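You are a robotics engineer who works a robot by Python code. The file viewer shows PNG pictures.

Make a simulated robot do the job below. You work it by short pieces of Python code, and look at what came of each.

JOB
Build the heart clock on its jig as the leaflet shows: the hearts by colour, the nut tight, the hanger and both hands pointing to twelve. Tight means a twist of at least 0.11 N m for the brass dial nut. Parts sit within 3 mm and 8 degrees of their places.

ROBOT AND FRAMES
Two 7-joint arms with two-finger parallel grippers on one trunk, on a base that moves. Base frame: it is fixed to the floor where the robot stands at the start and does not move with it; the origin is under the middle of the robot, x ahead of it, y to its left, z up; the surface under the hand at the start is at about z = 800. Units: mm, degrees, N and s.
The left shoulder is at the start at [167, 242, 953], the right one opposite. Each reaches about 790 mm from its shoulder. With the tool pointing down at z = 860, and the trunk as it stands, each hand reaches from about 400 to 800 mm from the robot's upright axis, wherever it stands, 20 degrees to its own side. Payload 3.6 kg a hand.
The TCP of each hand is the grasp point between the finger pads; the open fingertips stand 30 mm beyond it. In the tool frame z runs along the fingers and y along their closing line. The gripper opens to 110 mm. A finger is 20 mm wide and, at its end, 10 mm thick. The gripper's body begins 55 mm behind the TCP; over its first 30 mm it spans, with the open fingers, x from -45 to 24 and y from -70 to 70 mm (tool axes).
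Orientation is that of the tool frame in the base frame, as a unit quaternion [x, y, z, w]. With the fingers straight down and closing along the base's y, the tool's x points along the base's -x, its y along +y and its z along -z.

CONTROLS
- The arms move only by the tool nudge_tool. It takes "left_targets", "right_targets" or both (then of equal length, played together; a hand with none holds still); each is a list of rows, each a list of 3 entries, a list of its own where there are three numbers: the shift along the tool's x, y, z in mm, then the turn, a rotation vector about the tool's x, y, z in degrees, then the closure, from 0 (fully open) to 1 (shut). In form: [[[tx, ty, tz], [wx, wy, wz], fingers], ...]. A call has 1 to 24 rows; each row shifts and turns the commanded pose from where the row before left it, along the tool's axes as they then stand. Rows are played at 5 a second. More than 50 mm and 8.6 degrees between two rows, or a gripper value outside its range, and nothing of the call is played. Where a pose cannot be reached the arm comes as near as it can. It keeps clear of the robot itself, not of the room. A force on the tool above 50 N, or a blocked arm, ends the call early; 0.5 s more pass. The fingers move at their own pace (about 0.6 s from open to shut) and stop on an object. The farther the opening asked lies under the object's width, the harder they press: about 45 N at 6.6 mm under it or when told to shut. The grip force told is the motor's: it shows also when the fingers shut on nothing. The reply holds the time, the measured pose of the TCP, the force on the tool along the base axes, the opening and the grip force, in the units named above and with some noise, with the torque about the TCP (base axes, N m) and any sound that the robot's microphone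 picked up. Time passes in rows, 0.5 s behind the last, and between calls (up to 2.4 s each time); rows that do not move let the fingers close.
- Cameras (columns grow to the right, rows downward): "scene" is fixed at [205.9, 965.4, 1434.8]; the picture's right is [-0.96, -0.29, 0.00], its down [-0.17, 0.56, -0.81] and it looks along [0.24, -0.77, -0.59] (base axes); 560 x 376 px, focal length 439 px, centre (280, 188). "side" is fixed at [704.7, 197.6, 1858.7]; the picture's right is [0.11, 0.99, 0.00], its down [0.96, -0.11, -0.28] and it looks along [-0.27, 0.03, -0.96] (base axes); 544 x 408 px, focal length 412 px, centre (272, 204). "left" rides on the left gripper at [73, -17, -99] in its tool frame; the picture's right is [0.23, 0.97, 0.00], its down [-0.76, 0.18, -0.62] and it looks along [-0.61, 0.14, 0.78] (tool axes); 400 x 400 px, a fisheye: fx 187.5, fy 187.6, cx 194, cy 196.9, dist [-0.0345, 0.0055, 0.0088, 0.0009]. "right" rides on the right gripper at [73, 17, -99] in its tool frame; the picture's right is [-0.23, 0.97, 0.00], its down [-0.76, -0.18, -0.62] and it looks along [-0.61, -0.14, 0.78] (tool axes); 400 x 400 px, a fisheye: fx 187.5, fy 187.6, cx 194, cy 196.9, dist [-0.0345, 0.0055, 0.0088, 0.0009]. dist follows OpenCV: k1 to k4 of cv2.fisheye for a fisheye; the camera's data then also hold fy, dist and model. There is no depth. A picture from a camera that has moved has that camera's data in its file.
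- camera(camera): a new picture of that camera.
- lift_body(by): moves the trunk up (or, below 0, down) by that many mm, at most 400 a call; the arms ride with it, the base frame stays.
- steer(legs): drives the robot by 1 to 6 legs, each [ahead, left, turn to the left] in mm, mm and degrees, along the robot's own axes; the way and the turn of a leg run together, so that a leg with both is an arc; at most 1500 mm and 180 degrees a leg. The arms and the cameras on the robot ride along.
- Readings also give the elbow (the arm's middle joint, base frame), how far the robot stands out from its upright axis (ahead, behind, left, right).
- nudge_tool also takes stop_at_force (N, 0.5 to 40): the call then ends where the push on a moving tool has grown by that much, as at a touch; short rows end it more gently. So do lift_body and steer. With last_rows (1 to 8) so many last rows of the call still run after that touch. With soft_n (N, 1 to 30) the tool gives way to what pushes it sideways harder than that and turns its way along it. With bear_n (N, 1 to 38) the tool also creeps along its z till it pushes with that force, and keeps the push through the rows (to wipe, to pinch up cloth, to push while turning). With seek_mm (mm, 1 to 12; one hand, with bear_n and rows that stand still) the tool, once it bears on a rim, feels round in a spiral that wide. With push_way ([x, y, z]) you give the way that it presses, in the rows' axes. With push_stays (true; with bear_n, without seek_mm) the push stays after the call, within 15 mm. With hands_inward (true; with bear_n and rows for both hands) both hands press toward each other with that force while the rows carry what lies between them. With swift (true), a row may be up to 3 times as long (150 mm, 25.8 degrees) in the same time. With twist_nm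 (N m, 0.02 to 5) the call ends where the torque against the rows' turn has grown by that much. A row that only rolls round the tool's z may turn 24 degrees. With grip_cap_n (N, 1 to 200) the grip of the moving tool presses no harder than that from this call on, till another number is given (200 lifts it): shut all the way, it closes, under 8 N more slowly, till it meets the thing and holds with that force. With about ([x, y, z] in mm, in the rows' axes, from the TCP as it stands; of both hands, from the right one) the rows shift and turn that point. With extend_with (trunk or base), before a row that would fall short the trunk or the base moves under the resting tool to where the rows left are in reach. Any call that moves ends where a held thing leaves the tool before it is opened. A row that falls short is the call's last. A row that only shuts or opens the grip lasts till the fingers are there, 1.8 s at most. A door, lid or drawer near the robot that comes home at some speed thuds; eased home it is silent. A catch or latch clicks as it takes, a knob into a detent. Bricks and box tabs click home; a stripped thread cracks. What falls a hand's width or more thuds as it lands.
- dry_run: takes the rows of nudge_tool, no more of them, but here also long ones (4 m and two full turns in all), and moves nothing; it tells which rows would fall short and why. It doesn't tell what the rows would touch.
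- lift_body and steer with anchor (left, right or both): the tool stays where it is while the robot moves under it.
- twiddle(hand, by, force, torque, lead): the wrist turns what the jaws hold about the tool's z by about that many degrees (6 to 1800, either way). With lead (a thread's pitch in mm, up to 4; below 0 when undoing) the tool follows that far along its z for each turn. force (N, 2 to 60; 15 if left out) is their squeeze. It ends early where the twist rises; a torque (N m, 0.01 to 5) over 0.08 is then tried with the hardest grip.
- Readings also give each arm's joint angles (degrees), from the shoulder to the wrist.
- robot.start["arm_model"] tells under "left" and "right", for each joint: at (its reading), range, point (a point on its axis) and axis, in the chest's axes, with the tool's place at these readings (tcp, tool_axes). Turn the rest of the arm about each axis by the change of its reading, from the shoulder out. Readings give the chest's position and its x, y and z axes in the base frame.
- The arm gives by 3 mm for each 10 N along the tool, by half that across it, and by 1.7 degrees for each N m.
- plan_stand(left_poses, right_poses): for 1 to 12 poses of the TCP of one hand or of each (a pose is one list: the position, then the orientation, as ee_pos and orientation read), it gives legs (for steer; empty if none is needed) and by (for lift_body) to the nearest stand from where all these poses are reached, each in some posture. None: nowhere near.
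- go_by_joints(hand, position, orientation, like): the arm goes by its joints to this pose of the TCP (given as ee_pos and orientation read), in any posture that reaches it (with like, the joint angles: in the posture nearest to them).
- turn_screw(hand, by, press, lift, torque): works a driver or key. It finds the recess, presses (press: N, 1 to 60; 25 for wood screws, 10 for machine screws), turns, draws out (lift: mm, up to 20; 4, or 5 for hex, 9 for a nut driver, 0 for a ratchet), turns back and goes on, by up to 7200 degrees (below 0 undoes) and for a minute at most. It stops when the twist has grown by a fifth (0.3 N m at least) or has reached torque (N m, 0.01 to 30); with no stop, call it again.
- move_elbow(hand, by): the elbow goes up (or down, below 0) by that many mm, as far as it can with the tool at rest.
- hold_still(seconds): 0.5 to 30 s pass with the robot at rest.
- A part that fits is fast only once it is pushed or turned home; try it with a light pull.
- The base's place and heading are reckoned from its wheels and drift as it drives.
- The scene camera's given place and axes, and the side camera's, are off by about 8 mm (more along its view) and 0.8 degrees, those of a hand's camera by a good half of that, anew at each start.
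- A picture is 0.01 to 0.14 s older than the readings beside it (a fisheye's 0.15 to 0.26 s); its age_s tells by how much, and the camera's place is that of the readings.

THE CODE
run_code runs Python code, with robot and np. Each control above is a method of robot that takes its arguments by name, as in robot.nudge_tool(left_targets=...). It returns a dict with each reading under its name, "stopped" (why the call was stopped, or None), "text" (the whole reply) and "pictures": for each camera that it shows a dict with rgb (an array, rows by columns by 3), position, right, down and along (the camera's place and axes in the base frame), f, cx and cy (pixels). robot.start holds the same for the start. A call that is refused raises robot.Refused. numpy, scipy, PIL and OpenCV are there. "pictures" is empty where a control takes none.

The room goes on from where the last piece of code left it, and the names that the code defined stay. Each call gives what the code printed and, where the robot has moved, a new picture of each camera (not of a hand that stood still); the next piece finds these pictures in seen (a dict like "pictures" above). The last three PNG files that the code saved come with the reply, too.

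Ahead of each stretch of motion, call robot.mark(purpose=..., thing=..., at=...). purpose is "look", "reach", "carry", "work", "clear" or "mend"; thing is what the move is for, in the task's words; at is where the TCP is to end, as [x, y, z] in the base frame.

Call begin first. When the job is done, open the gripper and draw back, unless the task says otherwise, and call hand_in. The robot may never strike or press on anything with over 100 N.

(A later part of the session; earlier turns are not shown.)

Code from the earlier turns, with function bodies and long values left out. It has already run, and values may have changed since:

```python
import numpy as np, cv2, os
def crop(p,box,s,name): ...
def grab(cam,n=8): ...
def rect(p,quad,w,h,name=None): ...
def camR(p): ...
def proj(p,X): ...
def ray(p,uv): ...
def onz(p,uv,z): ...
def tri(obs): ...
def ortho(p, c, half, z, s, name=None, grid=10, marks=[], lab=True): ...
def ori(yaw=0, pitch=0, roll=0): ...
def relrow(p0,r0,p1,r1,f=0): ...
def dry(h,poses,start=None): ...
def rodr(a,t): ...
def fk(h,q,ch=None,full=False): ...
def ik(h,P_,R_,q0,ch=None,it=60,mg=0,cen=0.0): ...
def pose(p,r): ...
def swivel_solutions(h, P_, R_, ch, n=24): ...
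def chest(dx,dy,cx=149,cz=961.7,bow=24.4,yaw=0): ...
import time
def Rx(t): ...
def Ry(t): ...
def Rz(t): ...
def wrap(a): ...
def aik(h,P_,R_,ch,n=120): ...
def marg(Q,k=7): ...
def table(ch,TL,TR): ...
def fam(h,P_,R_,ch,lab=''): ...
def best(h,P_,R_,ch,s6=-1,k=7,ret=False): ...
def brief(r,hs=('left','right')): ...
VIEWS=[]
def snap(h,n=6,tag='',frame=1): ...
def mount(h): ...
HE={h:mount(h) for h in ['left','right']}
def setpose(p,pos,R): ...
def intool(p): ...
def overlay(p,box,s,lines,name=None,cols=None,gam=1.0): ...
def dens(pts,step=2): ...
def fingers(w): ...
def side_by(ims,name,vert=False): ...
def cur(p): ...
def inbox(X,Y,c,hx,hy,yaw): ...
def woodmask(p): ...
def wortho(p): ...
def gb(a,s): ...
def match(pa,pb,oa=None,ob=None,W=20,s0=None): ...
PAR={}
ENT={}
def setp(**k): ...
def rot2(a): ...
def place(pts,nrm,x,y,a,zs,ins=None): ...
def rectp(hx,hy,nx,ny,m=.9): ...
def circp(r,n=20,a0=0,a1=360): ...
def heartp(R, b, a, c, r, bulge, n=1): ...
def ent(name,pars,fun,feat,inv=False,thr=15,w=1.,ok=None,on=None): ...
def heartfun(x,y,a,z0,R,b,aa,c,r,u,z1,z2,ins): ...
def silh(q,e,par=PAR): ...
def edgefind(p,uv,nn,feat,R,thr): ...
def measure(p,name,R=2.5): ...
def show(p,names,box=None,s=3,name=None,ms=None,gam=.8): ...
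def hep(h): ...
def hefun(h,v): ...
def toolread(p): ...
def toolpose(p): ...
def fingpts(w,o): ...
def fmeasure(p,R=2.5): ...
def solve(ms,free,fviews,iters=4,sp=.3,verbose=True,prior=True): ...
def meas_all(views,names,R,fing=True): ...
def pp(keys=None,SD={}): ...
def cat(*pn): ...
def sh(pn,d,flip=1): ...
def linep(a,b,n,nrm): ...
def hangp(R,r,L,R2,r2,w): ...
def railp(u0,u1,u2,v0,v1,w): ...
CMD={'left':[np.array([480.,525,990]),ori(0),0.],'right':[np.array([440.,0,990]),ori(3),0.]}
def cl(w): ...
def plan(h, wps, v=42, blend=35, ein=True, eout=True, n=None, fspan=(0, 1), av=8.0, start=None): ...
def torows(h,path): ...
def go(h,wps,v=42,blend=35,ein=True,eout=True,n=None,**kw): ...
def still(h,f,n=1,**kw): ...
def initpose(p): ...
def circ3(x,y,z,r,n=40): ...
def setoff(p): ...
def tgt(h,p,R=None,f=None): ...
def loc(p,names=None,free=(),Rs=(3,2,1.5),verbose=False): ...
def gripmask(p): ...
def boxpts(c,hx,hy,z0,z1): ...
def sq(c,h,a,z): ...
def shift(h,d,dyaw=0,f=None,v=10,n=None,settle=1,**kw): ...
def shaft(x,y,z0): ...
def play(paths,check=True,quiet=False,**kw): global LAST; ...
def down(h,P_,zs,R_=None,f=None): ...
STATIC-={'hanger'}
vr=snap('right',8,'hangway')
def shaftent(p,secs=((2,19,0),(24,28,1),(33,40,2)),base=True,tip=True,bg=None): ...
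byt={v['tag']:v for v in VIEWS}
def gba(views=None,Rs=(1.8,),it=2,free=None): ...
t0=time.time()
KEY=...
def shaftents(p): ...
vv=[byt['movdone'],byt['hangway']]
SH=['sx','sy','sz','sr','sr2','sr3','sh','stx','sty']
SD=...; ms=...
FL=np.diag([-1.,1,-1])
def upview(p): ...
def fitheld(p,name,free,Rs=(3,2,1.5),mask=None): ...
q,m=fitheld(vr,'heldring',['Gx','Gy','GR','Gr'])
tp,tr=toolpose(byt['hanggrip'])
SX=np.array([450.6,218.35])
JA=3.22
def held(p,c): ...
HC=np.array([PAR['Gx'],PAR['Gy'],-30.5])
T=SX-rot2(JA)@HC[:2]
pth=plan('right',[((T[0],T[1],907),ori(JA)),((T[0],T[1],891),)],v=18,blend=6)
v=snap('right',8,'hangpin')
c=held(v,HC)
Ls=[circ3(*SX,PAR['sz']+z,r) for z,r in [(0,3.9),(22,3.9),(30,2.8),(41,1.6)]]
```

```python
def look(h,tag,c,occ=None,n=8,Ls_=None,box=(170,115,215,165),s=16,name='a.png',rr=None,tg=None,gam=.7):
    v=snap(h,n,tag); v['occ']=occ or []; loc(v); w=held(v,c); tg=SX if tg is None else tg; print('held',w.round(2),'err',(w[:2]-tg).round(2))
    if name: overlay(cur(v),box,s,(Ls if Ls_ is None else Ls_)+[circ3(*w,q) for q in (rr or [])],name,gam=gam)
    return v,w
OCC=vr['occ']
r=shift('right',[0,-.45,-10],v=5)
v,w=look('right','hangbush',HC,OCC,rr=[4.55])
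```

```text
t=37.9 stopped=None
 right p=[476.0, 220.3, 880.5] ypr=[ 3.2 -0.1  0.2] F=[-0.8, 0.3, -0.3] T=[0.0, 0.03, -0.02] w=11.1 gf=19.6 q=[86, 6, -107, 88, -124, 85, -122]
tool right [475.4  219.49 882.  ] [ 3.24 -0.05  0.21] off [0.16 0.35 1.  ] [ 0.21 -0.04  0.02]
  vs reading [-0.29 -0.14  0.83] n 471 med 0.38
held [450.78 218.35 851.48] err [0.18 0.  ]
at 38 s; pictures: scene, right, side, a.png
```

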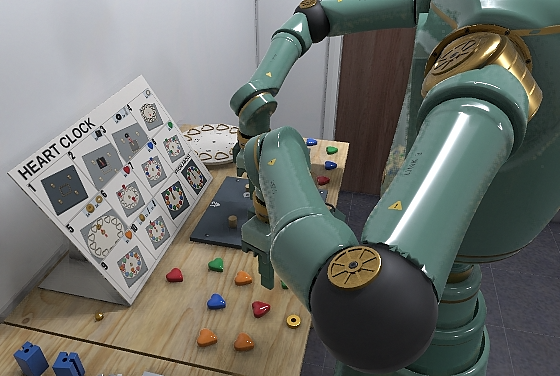

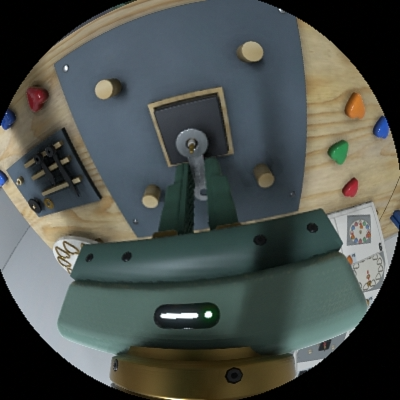

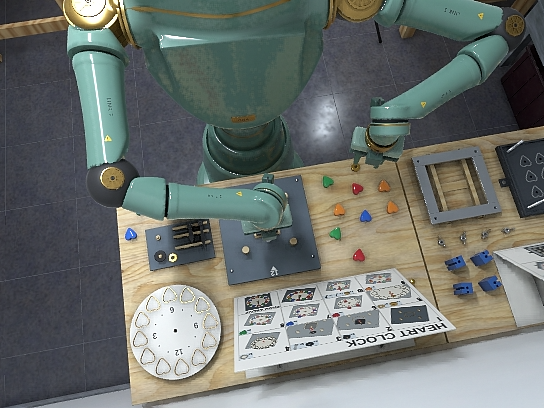

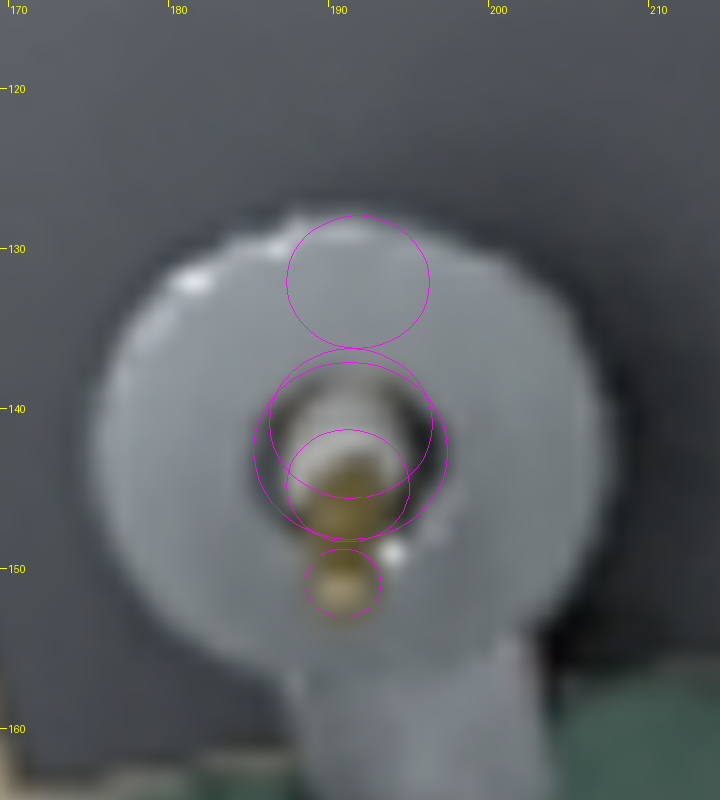

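```python
p0=CMD['right'][0]+[-.1,-.1,0]
r=play({'right':down('right',p0,[879,877,875,872,868,864,860.5,858.5,857.3,856.2,855.2,854.2])},stop_at_force=2.5)
v,w=look('right','hangdown',HC,OCC,rr=[4.55,11.9],box=(160,110,230,205),s=10)
```

```text
t=40.6 stopped=stopped in row 11 (right hand): the force on the tool changed by as much as was asked; the commanded pose now lies on the row's line, as far along as the tool got
 right p=[475.8, 219.6, 857.3] ypr=[ 3.2 -0.2  0.1] F=[1.3, -0.5, 2.0] T=[-0.07, -0.03, 0.01] w=11.1 gf=18.6 q=[84, 5, -108, 85, -125, 83, -122]
tool right [475.12 219.45 858.32] [ 3.24 -0.11  0.15] off [-0.02  0.4   1.02] [ 0.16 -0.1   0.02]
  vs reading [-0.43  0.32  0.59] n 365 med 0.5
held [450.53 218.28 827.78] err [-0.07 -0.07]
at 41 s; pictures: scene, right, side, a.png
```

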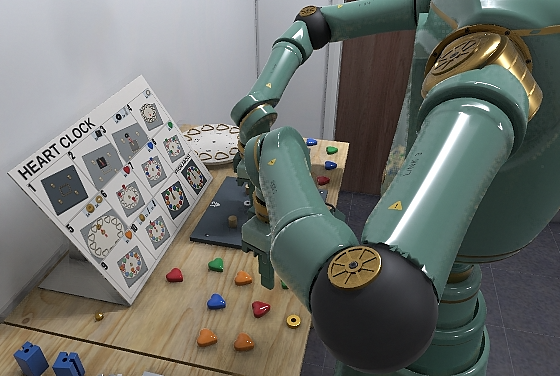

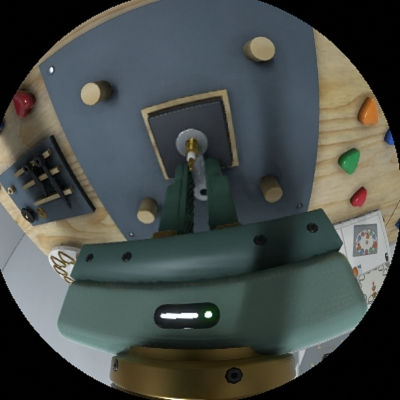

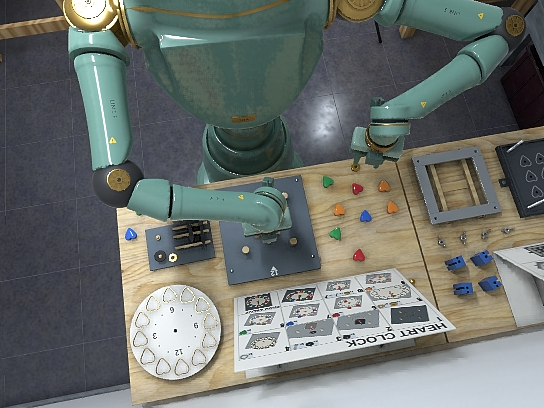

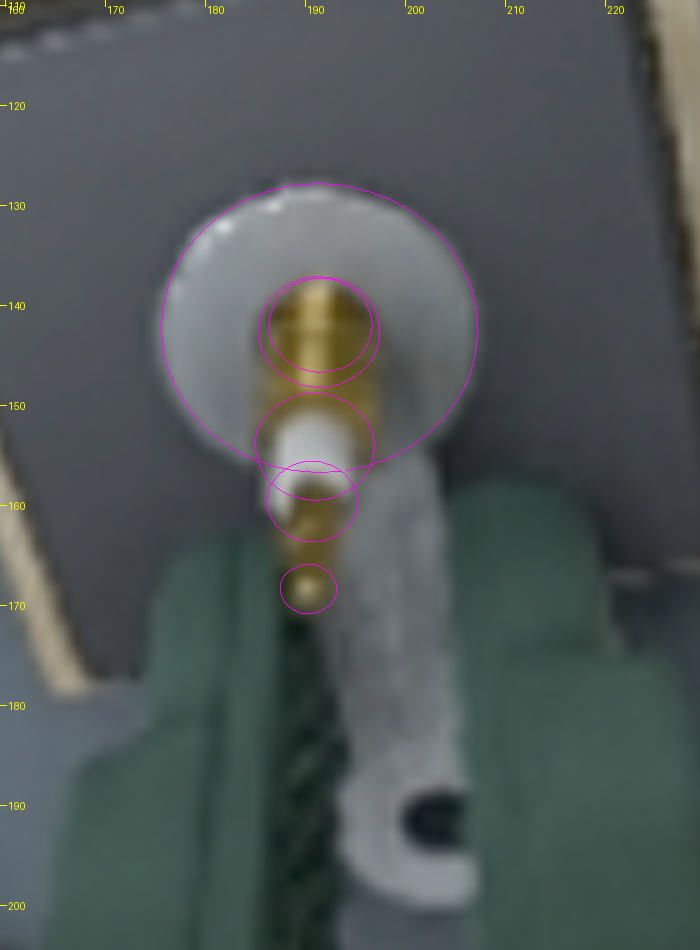

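```python
pp(['Wx','Wy','Wz','Wr','Wt','Bx','By','Bz','Br','gz','tz'])
robot.mark(purpose='clear',thing='hanger',at=[476,219,905])
p0,R_,_=CMD['right']; p0=p0+[0,0,.3]
r=play({'right':[(p0,R_,cl(13)),(p0,R_,cl(19))]},check=False,quiet=True)
robot.mark(purpose='reach',thing='rubber washer',at=[PAR['Wx'],PAR['Wy'],860])
pth=plan('right',[((p0[0]+1,p0[1],912),None,cl(21)),((PAR['Wx'],PAR['Wy'],905),ori(JA),cl(40)),((PAR['Wx'],PAR['Wy'],860),)],blend=[14,30])
r=play({'right':pth+[pth[-1]]})
v=snap('right',8,'rubhover'); loc(v,free=['Wx','Wy','Wr'])
show(v,['rub','brw'],(150,115,260,200),10,'a.png',ms=v['ms'],gam=.6)
```

```text
Wx=501.96, Wy=-59.52, Wz=818.15, Wr=14.82, Wt=4.25, Bx=508.21, By=-29.59, Bz=807.64, Br=10.96, gz=814.36, tz=805.53
t=43.9 stopped=None
 right p=[500.9, -59.3, 859.3] ypr=[ 3.4 -0.1 -0.1] F=[0.1, 0.5, -0.8] T=[0.01, 0.0, 0.0] w=40.1 gf=0.0 q=[89, 48, -115, 102, -123, 73, -145]
tool right [501.11 -59.38 859.46] [ 3.39 -0.19 -0.08] off [-0.86  0.15 -0.54] [-0.06 -0.19  0.17]
  vs reading [-0.37 -0.03 -0.41] n 275 med 0.55
Wx=501.99±0.16, Wy=-59.52±0.18, Wr=14.84±0.11
at 44 s; pictures: scene, right, side, a.png
```

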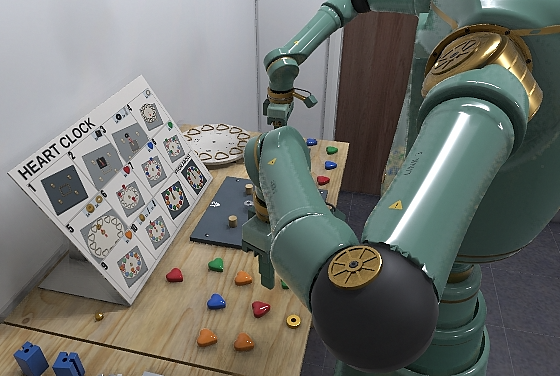

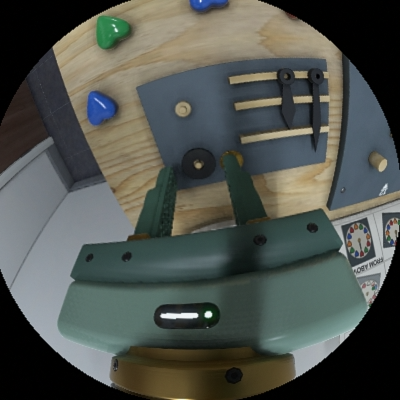

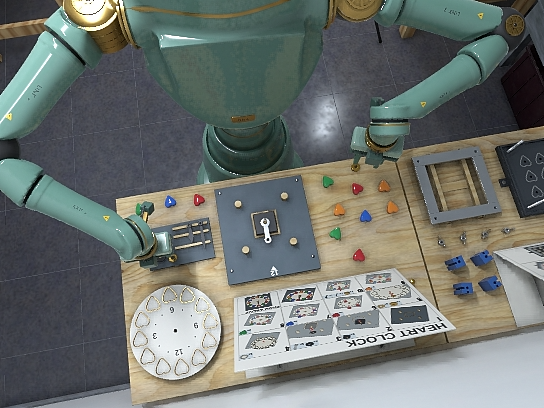

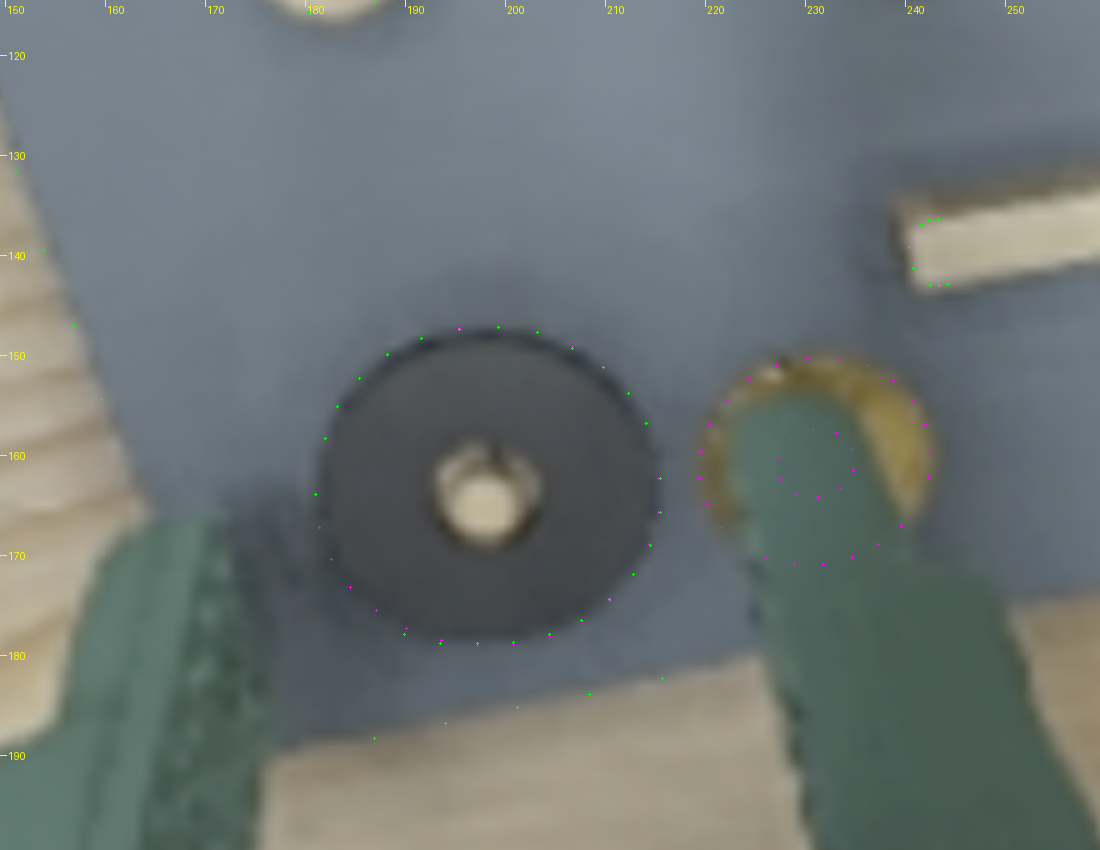

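```python
robot.mark(purpose='reach',thing='rubber washer',at=[502,-59.5,845])
r=shift('right',np.array([502.3,-59.6,845.0])-CMD['right'][0],f=cl(37),v=7,settle=0)
r=still('right',1.,grip_cap_n=14)
vg=snap('right',8,'rubgrip'); loc(vg,free=['Wx','Wy']); tp,tr=toolpose(vg); print(PAR['Wz']-tp[2], FL@tr.inv().apply(np.array([PAR['Wx'],PAR['Wy'],PAR['Wz']])-tp))
RC=FL@tr.inv().apply(np.array([PAR['Wx'],PAR['Wy'],PAR['Wz']])-tp)
STATIC-={'rub'}; vg['ents'].remove('rub')
robot.mark(purpose='carry',thing='rubber washer',at=[SX[0],SX[1],858.6])
p0=CMD['right'][0]; T=SX-rot2(JA)@RC[:2]
pth=plan('right',[((p0[0],p0[1],912),),((T[0],T[1],912),),((T[0],T[1],903),)],blend=[35,6])
r=play({'right':pth+[pth[-1]]})
OCC=[circ3(0,0,29,16)]
v,w=look('right','rubabove',RC,OCC,rr=[4.5,14.9],box=(165,115,235,205),s=10,gam=.6)
```

```text
t=45.2 stopped=None
 right p=[502.7, -58.8, 844.6] ypr=[ 3.4  0.  -0.1] F=[0.2, -1.1, 0.4] T=[0.03, -0.01, -0.01] w=38.5 gf=0.1 q=[88, 47, -115, 100, -123, 72, -145]
t=46.2 stopped=None
 right p=[502.9, -58.4, 844.5] ypr=[ 3.4  0.  -0.1] F=[0.0, -0.4, 0.0] T=[0.0, 0.01, -0.02] w=29.4 gf=11.6 q=[88, 46, -115, 100, -123, 72, -145]
tool right [502.31 -58.81 845.59] [ 3.42 -0.04 -0.04] off [0.01 0.79 0.59] [-0.04 -0.05  0.2 ]
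  vs reading [-0.3   0.5   0.21] n 244 med 0.55
Wx=502.09±0.19, Wy=-58.97±0.42
-27.444577246998392 [ -0.25849921  -0.13543589 -27.44448594]
t=48.9 stopped=None
 right p=[448.8, 220.3, 901.6] ypr=[ 3.4  0.  -0.1] F=[0.0, -0.6, -0.4] T=[0.0, 0.0, -0.03] w=29.3 gf=11.0 q=[89, 6, -108, 96, -124, 86, -117]
tool right [448.5  218.55 902.55] [ 3.38  0.09 -0.15] off [-2.35  0.05 -0.45] [-0.16  0.08  0.16]
  vs reading [-0.32 -0.25  1.1 ] n 550 med 0.35
held [448.21 218.32 875.11] err [-2.39 -0.03]
at 49 s; pictures: scene, right, side, a.png
```

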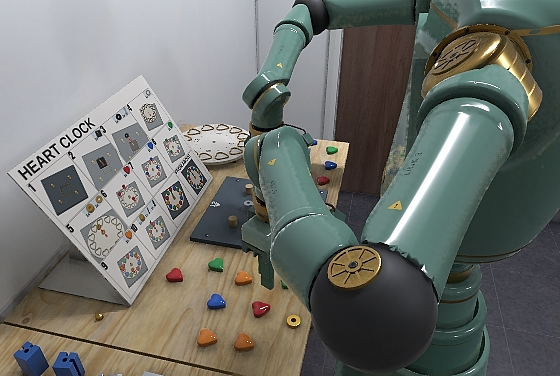

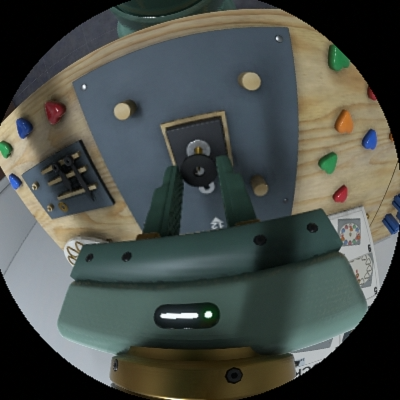

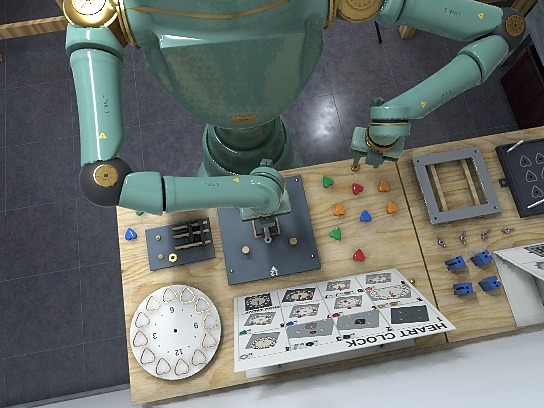

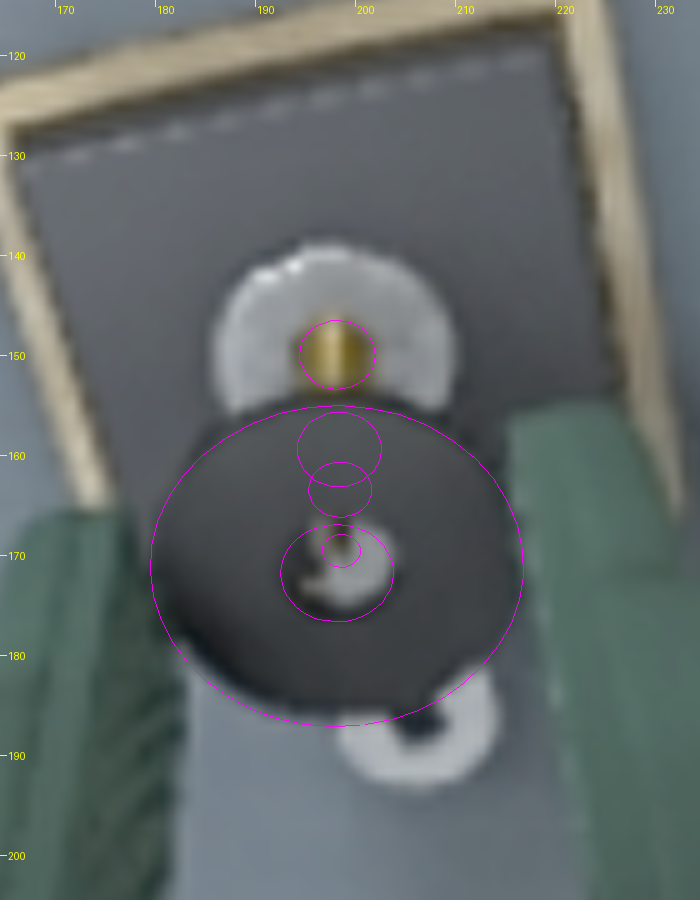

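```python
setp(Kx=RC[0],Ky=RC[1],Kz=(RC[2],.3),Kr=(14.85,.2),Kt=(3.8,.3))
ent('heldrub',['Kx','Ky','Kz','Kr','Kt'],lambda x,y,z,r,t:place(*cat(circp(r,12,-55,55),circp(r,12,125,235)),x,y,0,[z-t,z]),[-.3,-.3,-.4],thr=14)
q,m=fitheld(v,'heldrub',['Kx','Ky'],Rs=(2,1.5))
RC=np.array([PAR['Kx'],PAR['Ky'],RC[2]]); T=SX-rot2(JA)@RC[:2]
r=shift('right',np.r_[T+[.3,-.2],890]-CMD['right'][0],v=6)
v,w=look('right','rubpin',RC,OCC,rr=[4.5,14.9],box=(170,140,225,200),s=14,gam=.6)
```

```text
Kx=-0.44±0.15, Ky=0.06±0.21
t=50.2 stopped=None
 right p=[452.5, 219.4, 888.9] ypr=[ 3.4  0.  -0.1] F=[-0.7, 1.4, -0.7] T=[-0.03, -0.01, -0.03] w=29.3 gf=11.2 q=[87, 6, -107, 94, -126, 87, -118]
tool right [450.66 218.96 889.66] [ 3.46  0.04 -0.07] off [-0.68  0.85 -0.34] [-0.07  0.04  0.24]
  vs reading [-0.82  0.33 -0.02] n 505 med 0.4
held [450.2  218.96 862.22] err [-0.4   0.61]
at 50 s; pictures: scene, right, side, a.png
```

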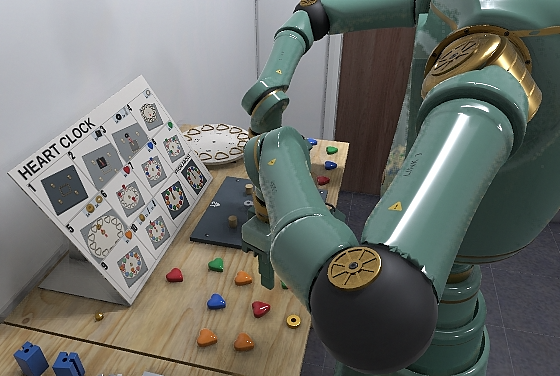

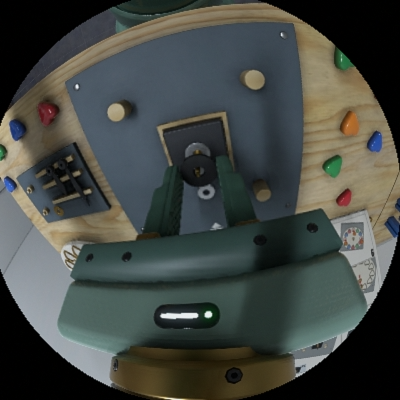

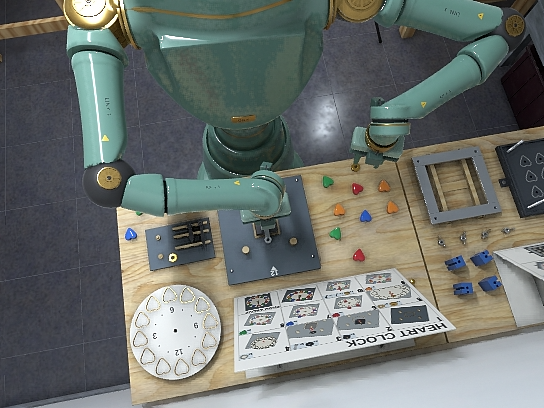

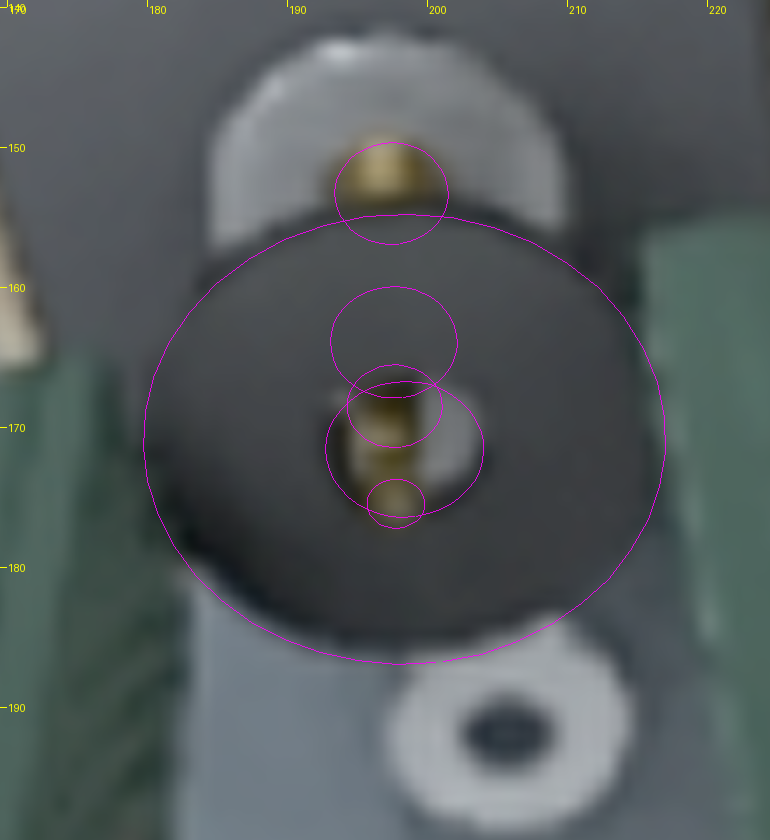

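```python
p0=CMD['right'][0]+[.15,-.55,0]
r=play({'right':down('right',p0,[886,882.5,880,878,876,873,869,865,862,860.5,859.3,858.2,857.1,856])},stop_at_force=2.5)
v,w=look('right','rubdown',RC,OCC,rr=[4.5,14.9],box=(170,140,225,215),s=12,gam=.6)
```

```text
t=52.7 stopped=stopped in row 10 (right hand): the force on the tool changed by as much as was asked; the commanded pose now lies on the row's line, as far along as the tool got
 right p=[451.5, 217.9, 865.3] ypr=[ 3.4  0.  -0.1] F=[0.7, 0.4, -0.3] T=[-0.02, 0.02, 0.05] w=29.3 gf=10.8 q=[85, 6, -109, 92, -127, 84, -117]
tool right [450.91 217.77 865.63] [ 3.44  0.01 -0.04] off [-0.59  0.21  0.33] [-0.04  0.01  0.22]
  vs reading [0.13 0.   0.35] n 422 med 0.39
held [450.46 217.79 838.19] err [-0.14 -0.56]
at 53 s; pictures: scene, right, side, a.png
```

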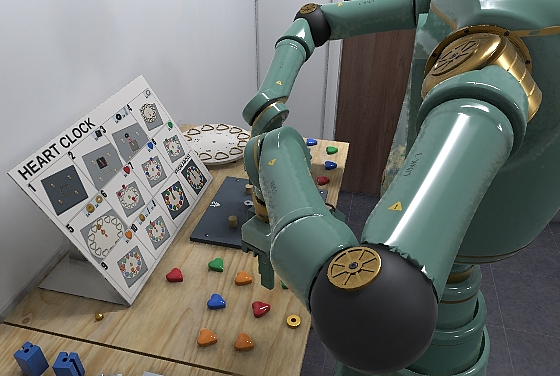

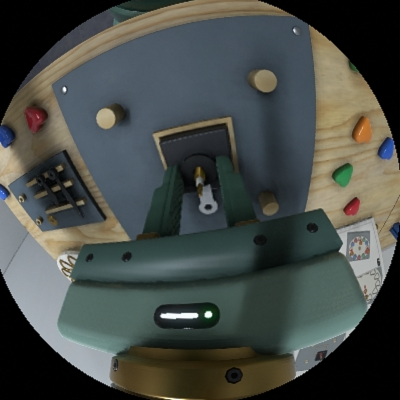

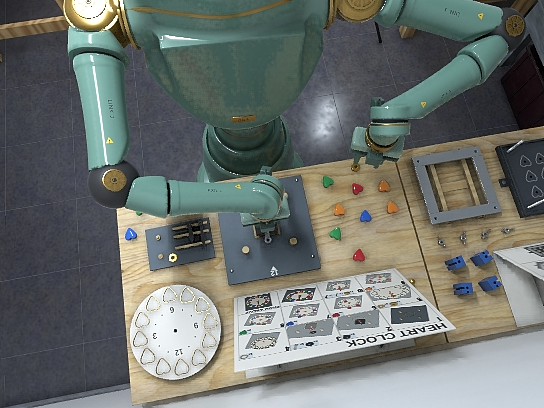

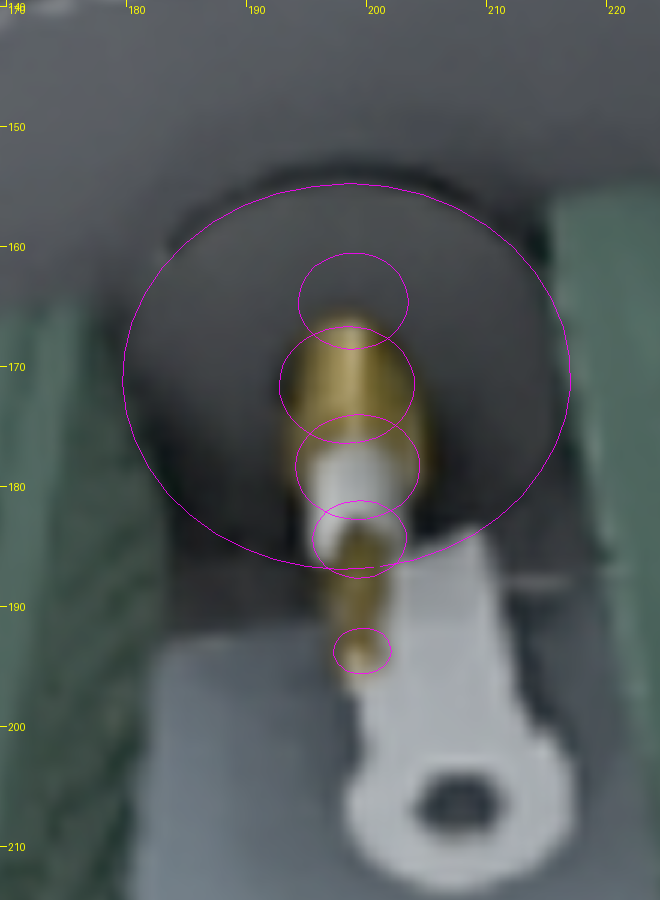

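```python
p0=CMD['right'][0]+[0,.45,0]
r=play({'right':down('right',p0,[864,862,860.3,859,857.8,856.7,855.7])},stop_at_force=4)
v,w=look('right','rubdown2',RC,OCC,rr=[4.5,14.9],box=(170,140,225,225),s=10,gam=.6)
```

```text
t=54.5 stopped=stopped in row 7 (right hand): the force on the tool changed by as much as was asked; the commanded pose now lies on the row's line, as far along as the tool got
 right p=[451.4, 220.4, 858.5] ypr=[ 3.4  0.  -0.2] F=[-0.3, -0.7, 1.7] T=[-0.04, 0.0, -0.03] w=29.3 gf=11.2 q=[84, 5, -109, 91, -128, 84, -118]
tool right [451.01 219.62 859.53] [ 3.44  0.02 -0.15] off [-0.49  1.61  1.03] [-0.15  0.01  0.22]
  vs reading [ 0.03 -0.4   0.53] n 394 med 0.4
held [450.56 219.58 832.08] err [-0.04  1.23]
at 55 s; pictures: scene, right, side, a.png
```

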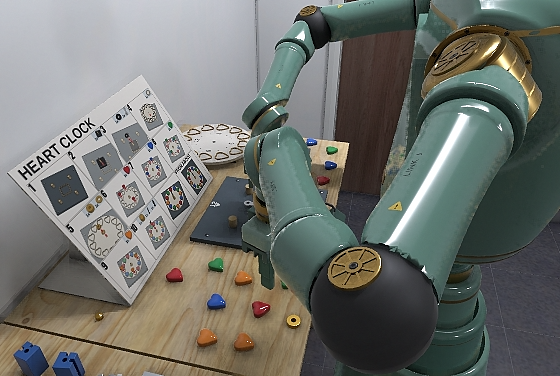

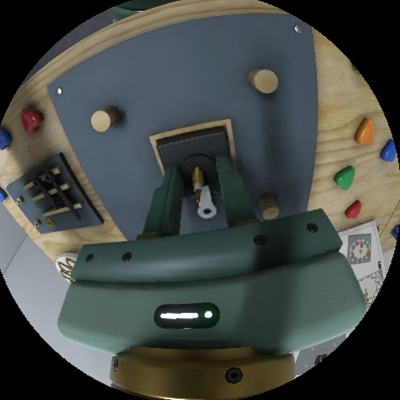

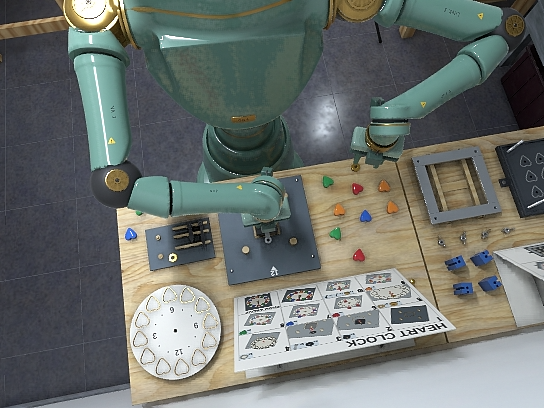

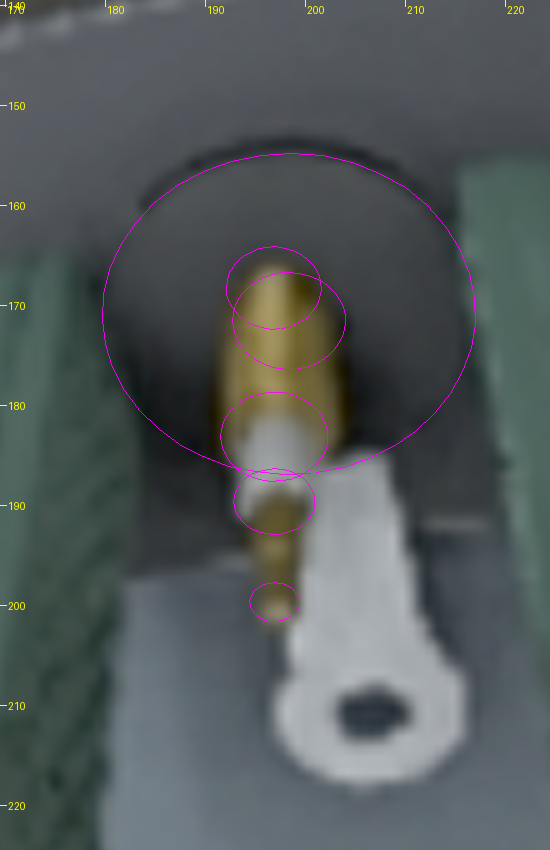

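```python
robot.mark(purpose='clear',thing='rubber washer',at=[455,215,915])
p0,R_,_=CMD['right']; p0=p0+[0,-.5,.3]
r=play({'right':[(p0,R_,cl(32)),(p0,R_,cl(38))]},check=False,quiet=True)
pth=plan('right',[((p0[0],p0[1],905),None,cl(44)),((485,170,918),ori(-15),cl(46))],blend=14)
r=play({'right':pth+[pth[-1]]})
v=snap('right',8,'rubdone'); loc(v)
overlay(cur(v),(190,70,300,180),9,Ls+[circ3(*SX,832,14.9),dens([[*SX,828],[*(SX+rot2(JA)@[55,0]),828]])],'a.png',gam=.6)
# dial rim model
def sockp(R,b,a,c,r,u,rad,off,hours,d):
    pn=heartp(R,b,a,c,r,u); o=[]
    for h in hours:
        t=np.radians(-30*h); o.append((pn[0]+pn[1]*d+[rad*np.cos(t)+off,rad*np.sin(t)],pn[1]))
    return cat(*o)
setp(da=(6.3,3),srad=(86,3),soff=(0,3),sdo=(2.6,1),sdi=(.8,1),sht=(3,1.5))
SHP=['hR','hb','ha','hc','hr','hu']
ent('socko',['dx','dy','da','dz','sht','srad','soff','sdo']+SHP,lambda x,y,a,z,ht,rad,off,d,*g:place(*sockp(*g,rad,off,range(12),d),x,y,a,[z,z+ht]),[0,0,-1],thr=25,w=.6)
ent('socki',['dx','dy','da','dz','sht','srad','soff','sdi']+SHP,lambda x,y,a,z,ht,rad,off,d,*g:(lambda p,n:place(p,-n,x,y,a,[z,z+ht]))(*sockp(*g,rad,off,range(12),d)),[0,0,-1],thr=25,w=.6)
vs=[VIEWS[5],VIEWS[7],VIEWS[6],VIEWS[1]]
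DP=['dx','dy','da','dz','sht','srad','soff','sdo','sdi']
for R in (2,1.3,1):
    ms=meas_all(vs,['socko','socki','dial'],R,False); SD=solve(ms,DP+['dr'],[],2)
pp(DP+['dr'],SD)
show(VIEWS[5],['socko','socki','dial'],(145,190,255,245),12,'b.png',ms=ms)
```

```text
t=57.3 stopped=None
 right p=[484.3, 173.0, 918.9] ypr=[-15.1  -0.1   0.1] F=[0.2, -0.1, 0.1] T=[0.01, 0.0, 0.02] w=47.9 gf=0.0 q=[90, 15, -105, 97, -124, 89, -107]
tool right [483.29 172.16 920.03] [-15.07  -0.08   0.19] off [-1.71  2.16  2.03] [ 0.16 -0.13 -0.07]
  vs reading [-0.58  0.25  0.96] n 571 med 0.35
cost 66 n 1028 medres 0.09
cost 59 n 1048 medres 0.09
cost 56 n 1024 medres 0.09
dx=689.40±0.37, dy=-30.24±0.17, da=6.72±0.10, dz=821.39±0.41, sht=2.77±0.52, srad=85.90±0.16, soff=-0.52±0.47, sdo=3.71±0.18, sdi=-0.53±0.19, dr=109.81±0.26
at 57 s; pictures: scene, right, side, a.png, b.png
```

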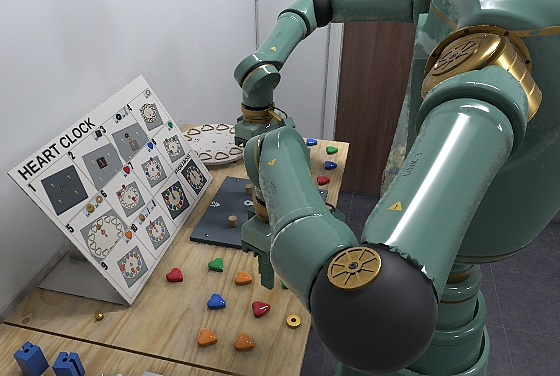

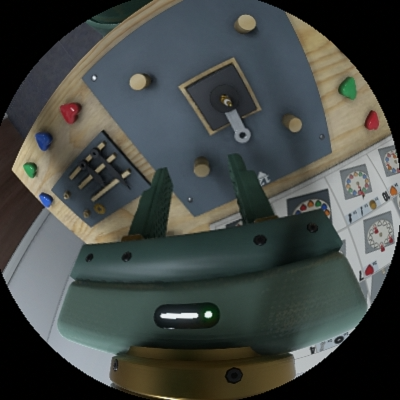

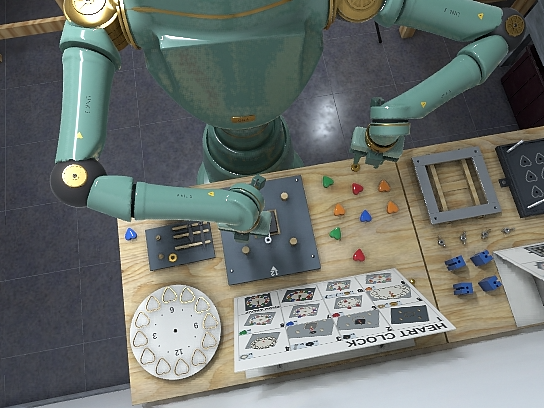

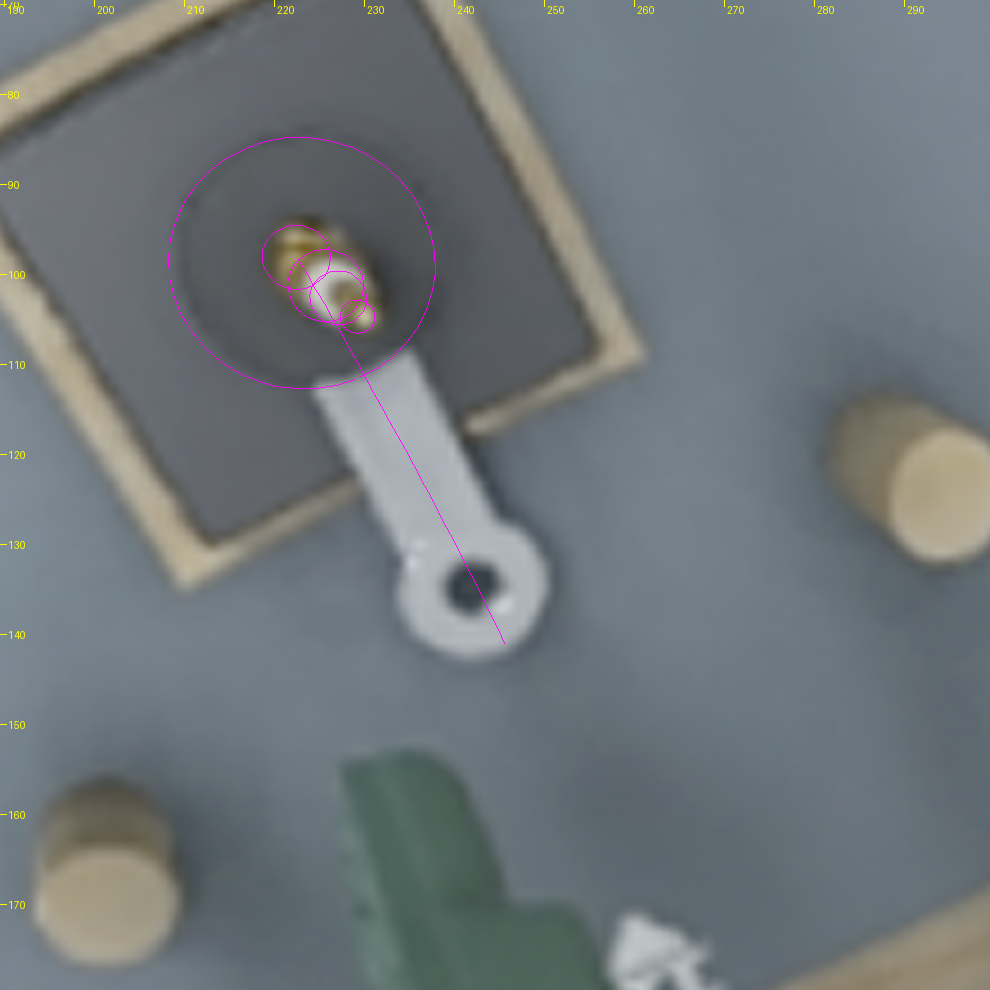

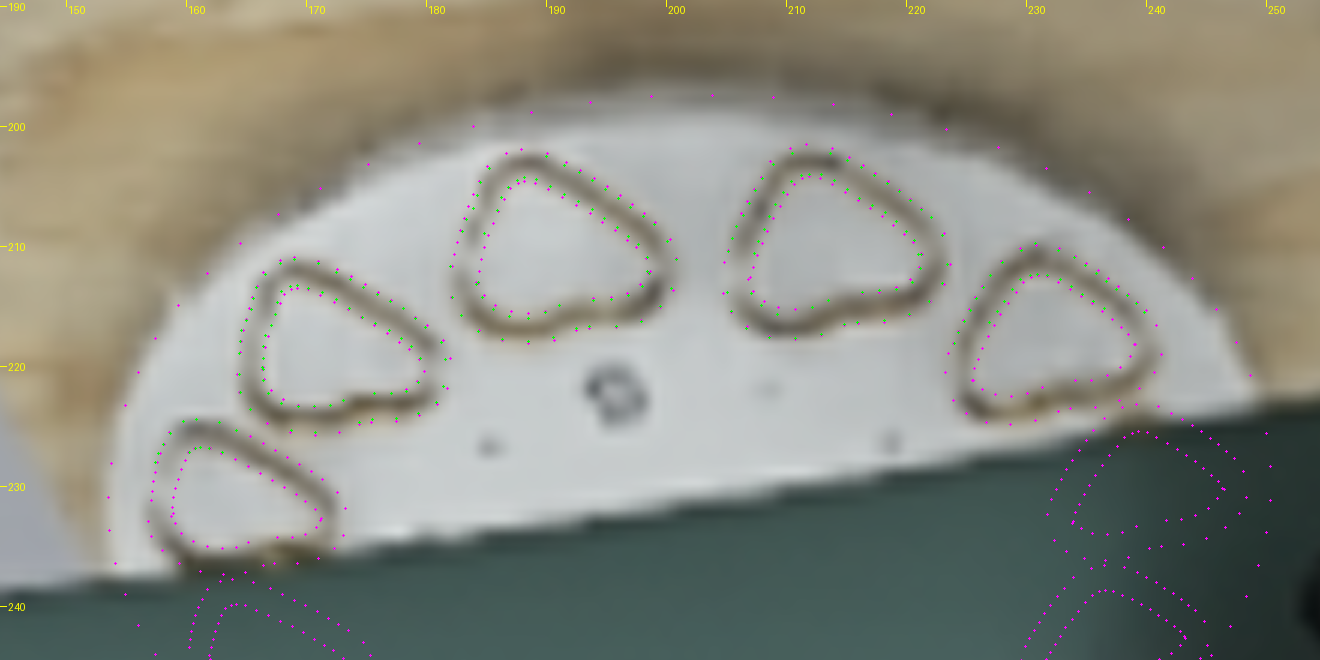

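```python
byt={x['tag']:x for x in VIEWS}
vv=[byt['rubdone']]; en=shaftents(vv[0]); 
for R in (1.8,1.3):
    ms=meas_all(vv,en,R,False); SD=solve(ms,['sx','sy'],[],3)
pp(['sx','sy'],SD)
CMD['right'][0]+=[-.5,1.2,1.0]
STATIC|={'socko','socki'}
G6=np.array([PAR['dx'],PAR['dy']])+rot2(PAR['da'])@[-88.3,0]; print(G6)
robot.mark(purpose='reach',thing='dial',at=[G6[0],G6[1],868])
pth=plan('right',[((G6[0],G6[1],912),ori(PAR['da']-90),cl(46)),((G6[0],G6[1],868),)],blend=25)
r=play({'right':pth+[pth[-1]]})
v=snap('right',10,'dialhover'); loc(v,free=['dx','dy','da','dz'])
show(v,['socko','socki','dial'],(120,90,330,235),7,'a.png',ms=v['ms'])
```

```text
cost 10 n 30 medres 0.42
cost 10 n 30 medres 0.39
sx=450.71±0.27, sy=219.04±0.16
[601.7108059  -40.57798354]
t=60.3 stopped=None
 right p=[602.8, -40.9, 869.2] ypr=[-83.1   0.1   0.1] F=[0.3, 1.2, 0.2] T=[0.0, 0.04, -0.03] w=46.5 gf=0.2 q=[81, 35, -97, 74, -123, 85, -79]
tool right [602.84 -39.63 868.82] [-8.315e+01  1.600e-01 -2.000e-02] off [1.13 0.95 0.82] [0.16 0.04 0.13]
  vs reading [-0.16  1.08  0.26] n 746 med 0.95
dx=689.73±0.16, dy=-30.00±0.19, da=6.46±0.07, dz=821.74±0.27
at 60 s; pictures: scene, right, side, a.png
```

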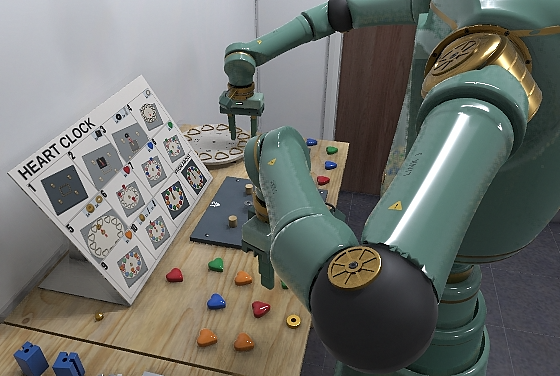

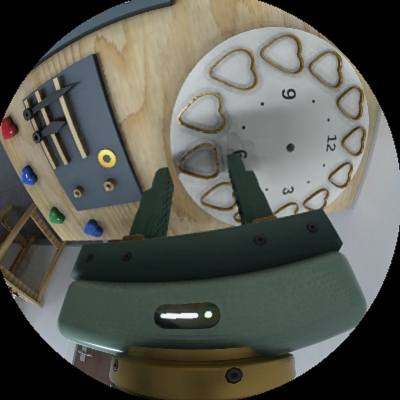

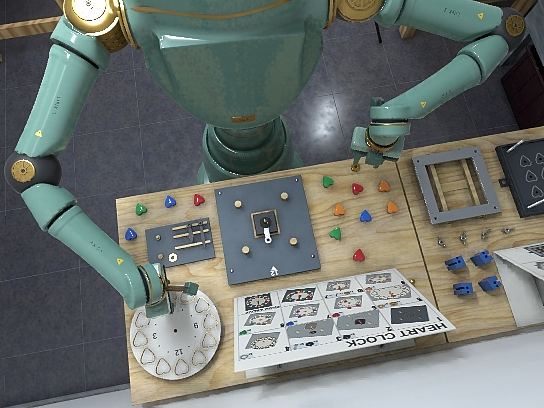

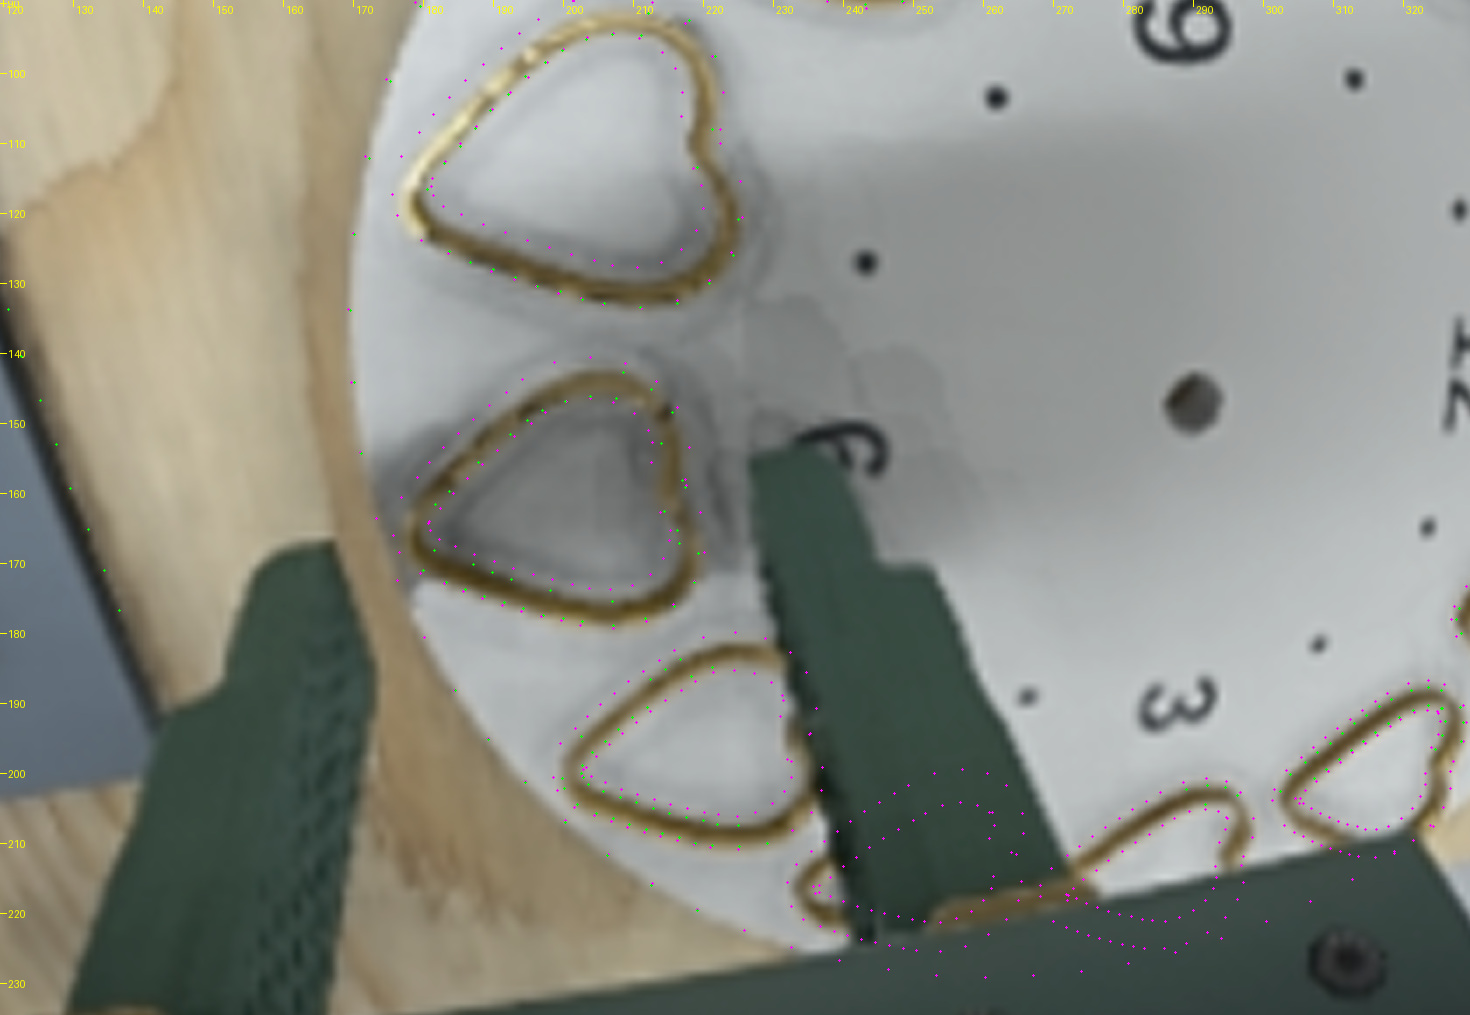

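```python
setp(kR=(PAR['hR']+1.6,1.5),kb=(PAR['hb'],1.5),ka=(5,.01),kc=(PAR['hc'],2),kr=(PAR['hr']+1.6,2),ku=(.7,1),sw=(1,1))
KP=['kR','kb','ka','kc','kr','ku']
ent('socko',['dx','dy','da','dz','sht','srad','soff','sw']+KP,lambda x,y,a,z,ht,rad,off,d,*g:place(*sockp(*g,rad,off,range(12),d),x,y,a,[z,z+ht]),[0,0,-1],thr=25,w=.7)
ent('socki',['dx','dy','da','dz','sht','srad','soff','sw']+KP,lambda x,y,a,z,ht,rad,off,d,*g:(lambda p,n:place(p,-n,x,y,a,[z,z+ht]))(*sockp(*g,rad,off,range(12),-d)),[0,0,-1],thr=25,w=.7)
setp(dhr=(4.5,1))
ent('dhole',['dx','dy','dz','dhr'],lambda x,y,z,r:place(*circp(r,14),x,y,0,[z]),[-.3,-.3,-.4],thr=25)
DP=['dx','dy','da','dz','sht','srad','soff','sw','dr','dhr']+KP
for R in (2,1.3,1.2):
    ms=meas_all([v],['socko','socki','dial','dhole','tray','brw','rails','jig','edge','r3','b2','g3','b3'],R,False)+meas_all([VIEWS[7]],['dial','dhole'],R,False); SD=solve(ms,DP,[v],2)
pp(DP,SD); setoff(v)
show(v,['socko','socki','dial','dhole'],(165,20,375,225),6,'a.png',ms=ms)
overlay(cur(v),(170,85,235,190),12,[],'b.png')
```

```text
cost 141 n 966 medres 0.13
cost 129 n 956 medres 0.12
cost 137 n 971 medres 0.12
dx=689.53±0.21, dy=-30.47±0.22, da=6.60±0.05, dz=822.14±0.49, sht=2.62±0.21, srad=85.58±0.23, soff=0.16±0.19, sw=1.07±0.05, dr=109.35±0.26, dhr=4.22±0.14, kR=9.91±0.13, kb=6.77±0.15, ka=5.00±0.01, kc=14.53±0.47, kr=5.14±0.35, ku=0.79±0.13
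tool right [602.79 -39.54 868.86] [-8.314e+01  1.200e-01 -1.000e-02] off [1.08 1.03 0.86] [0.11 0.02 0.14]
at 60 s; pictures: a.png, b.png
```

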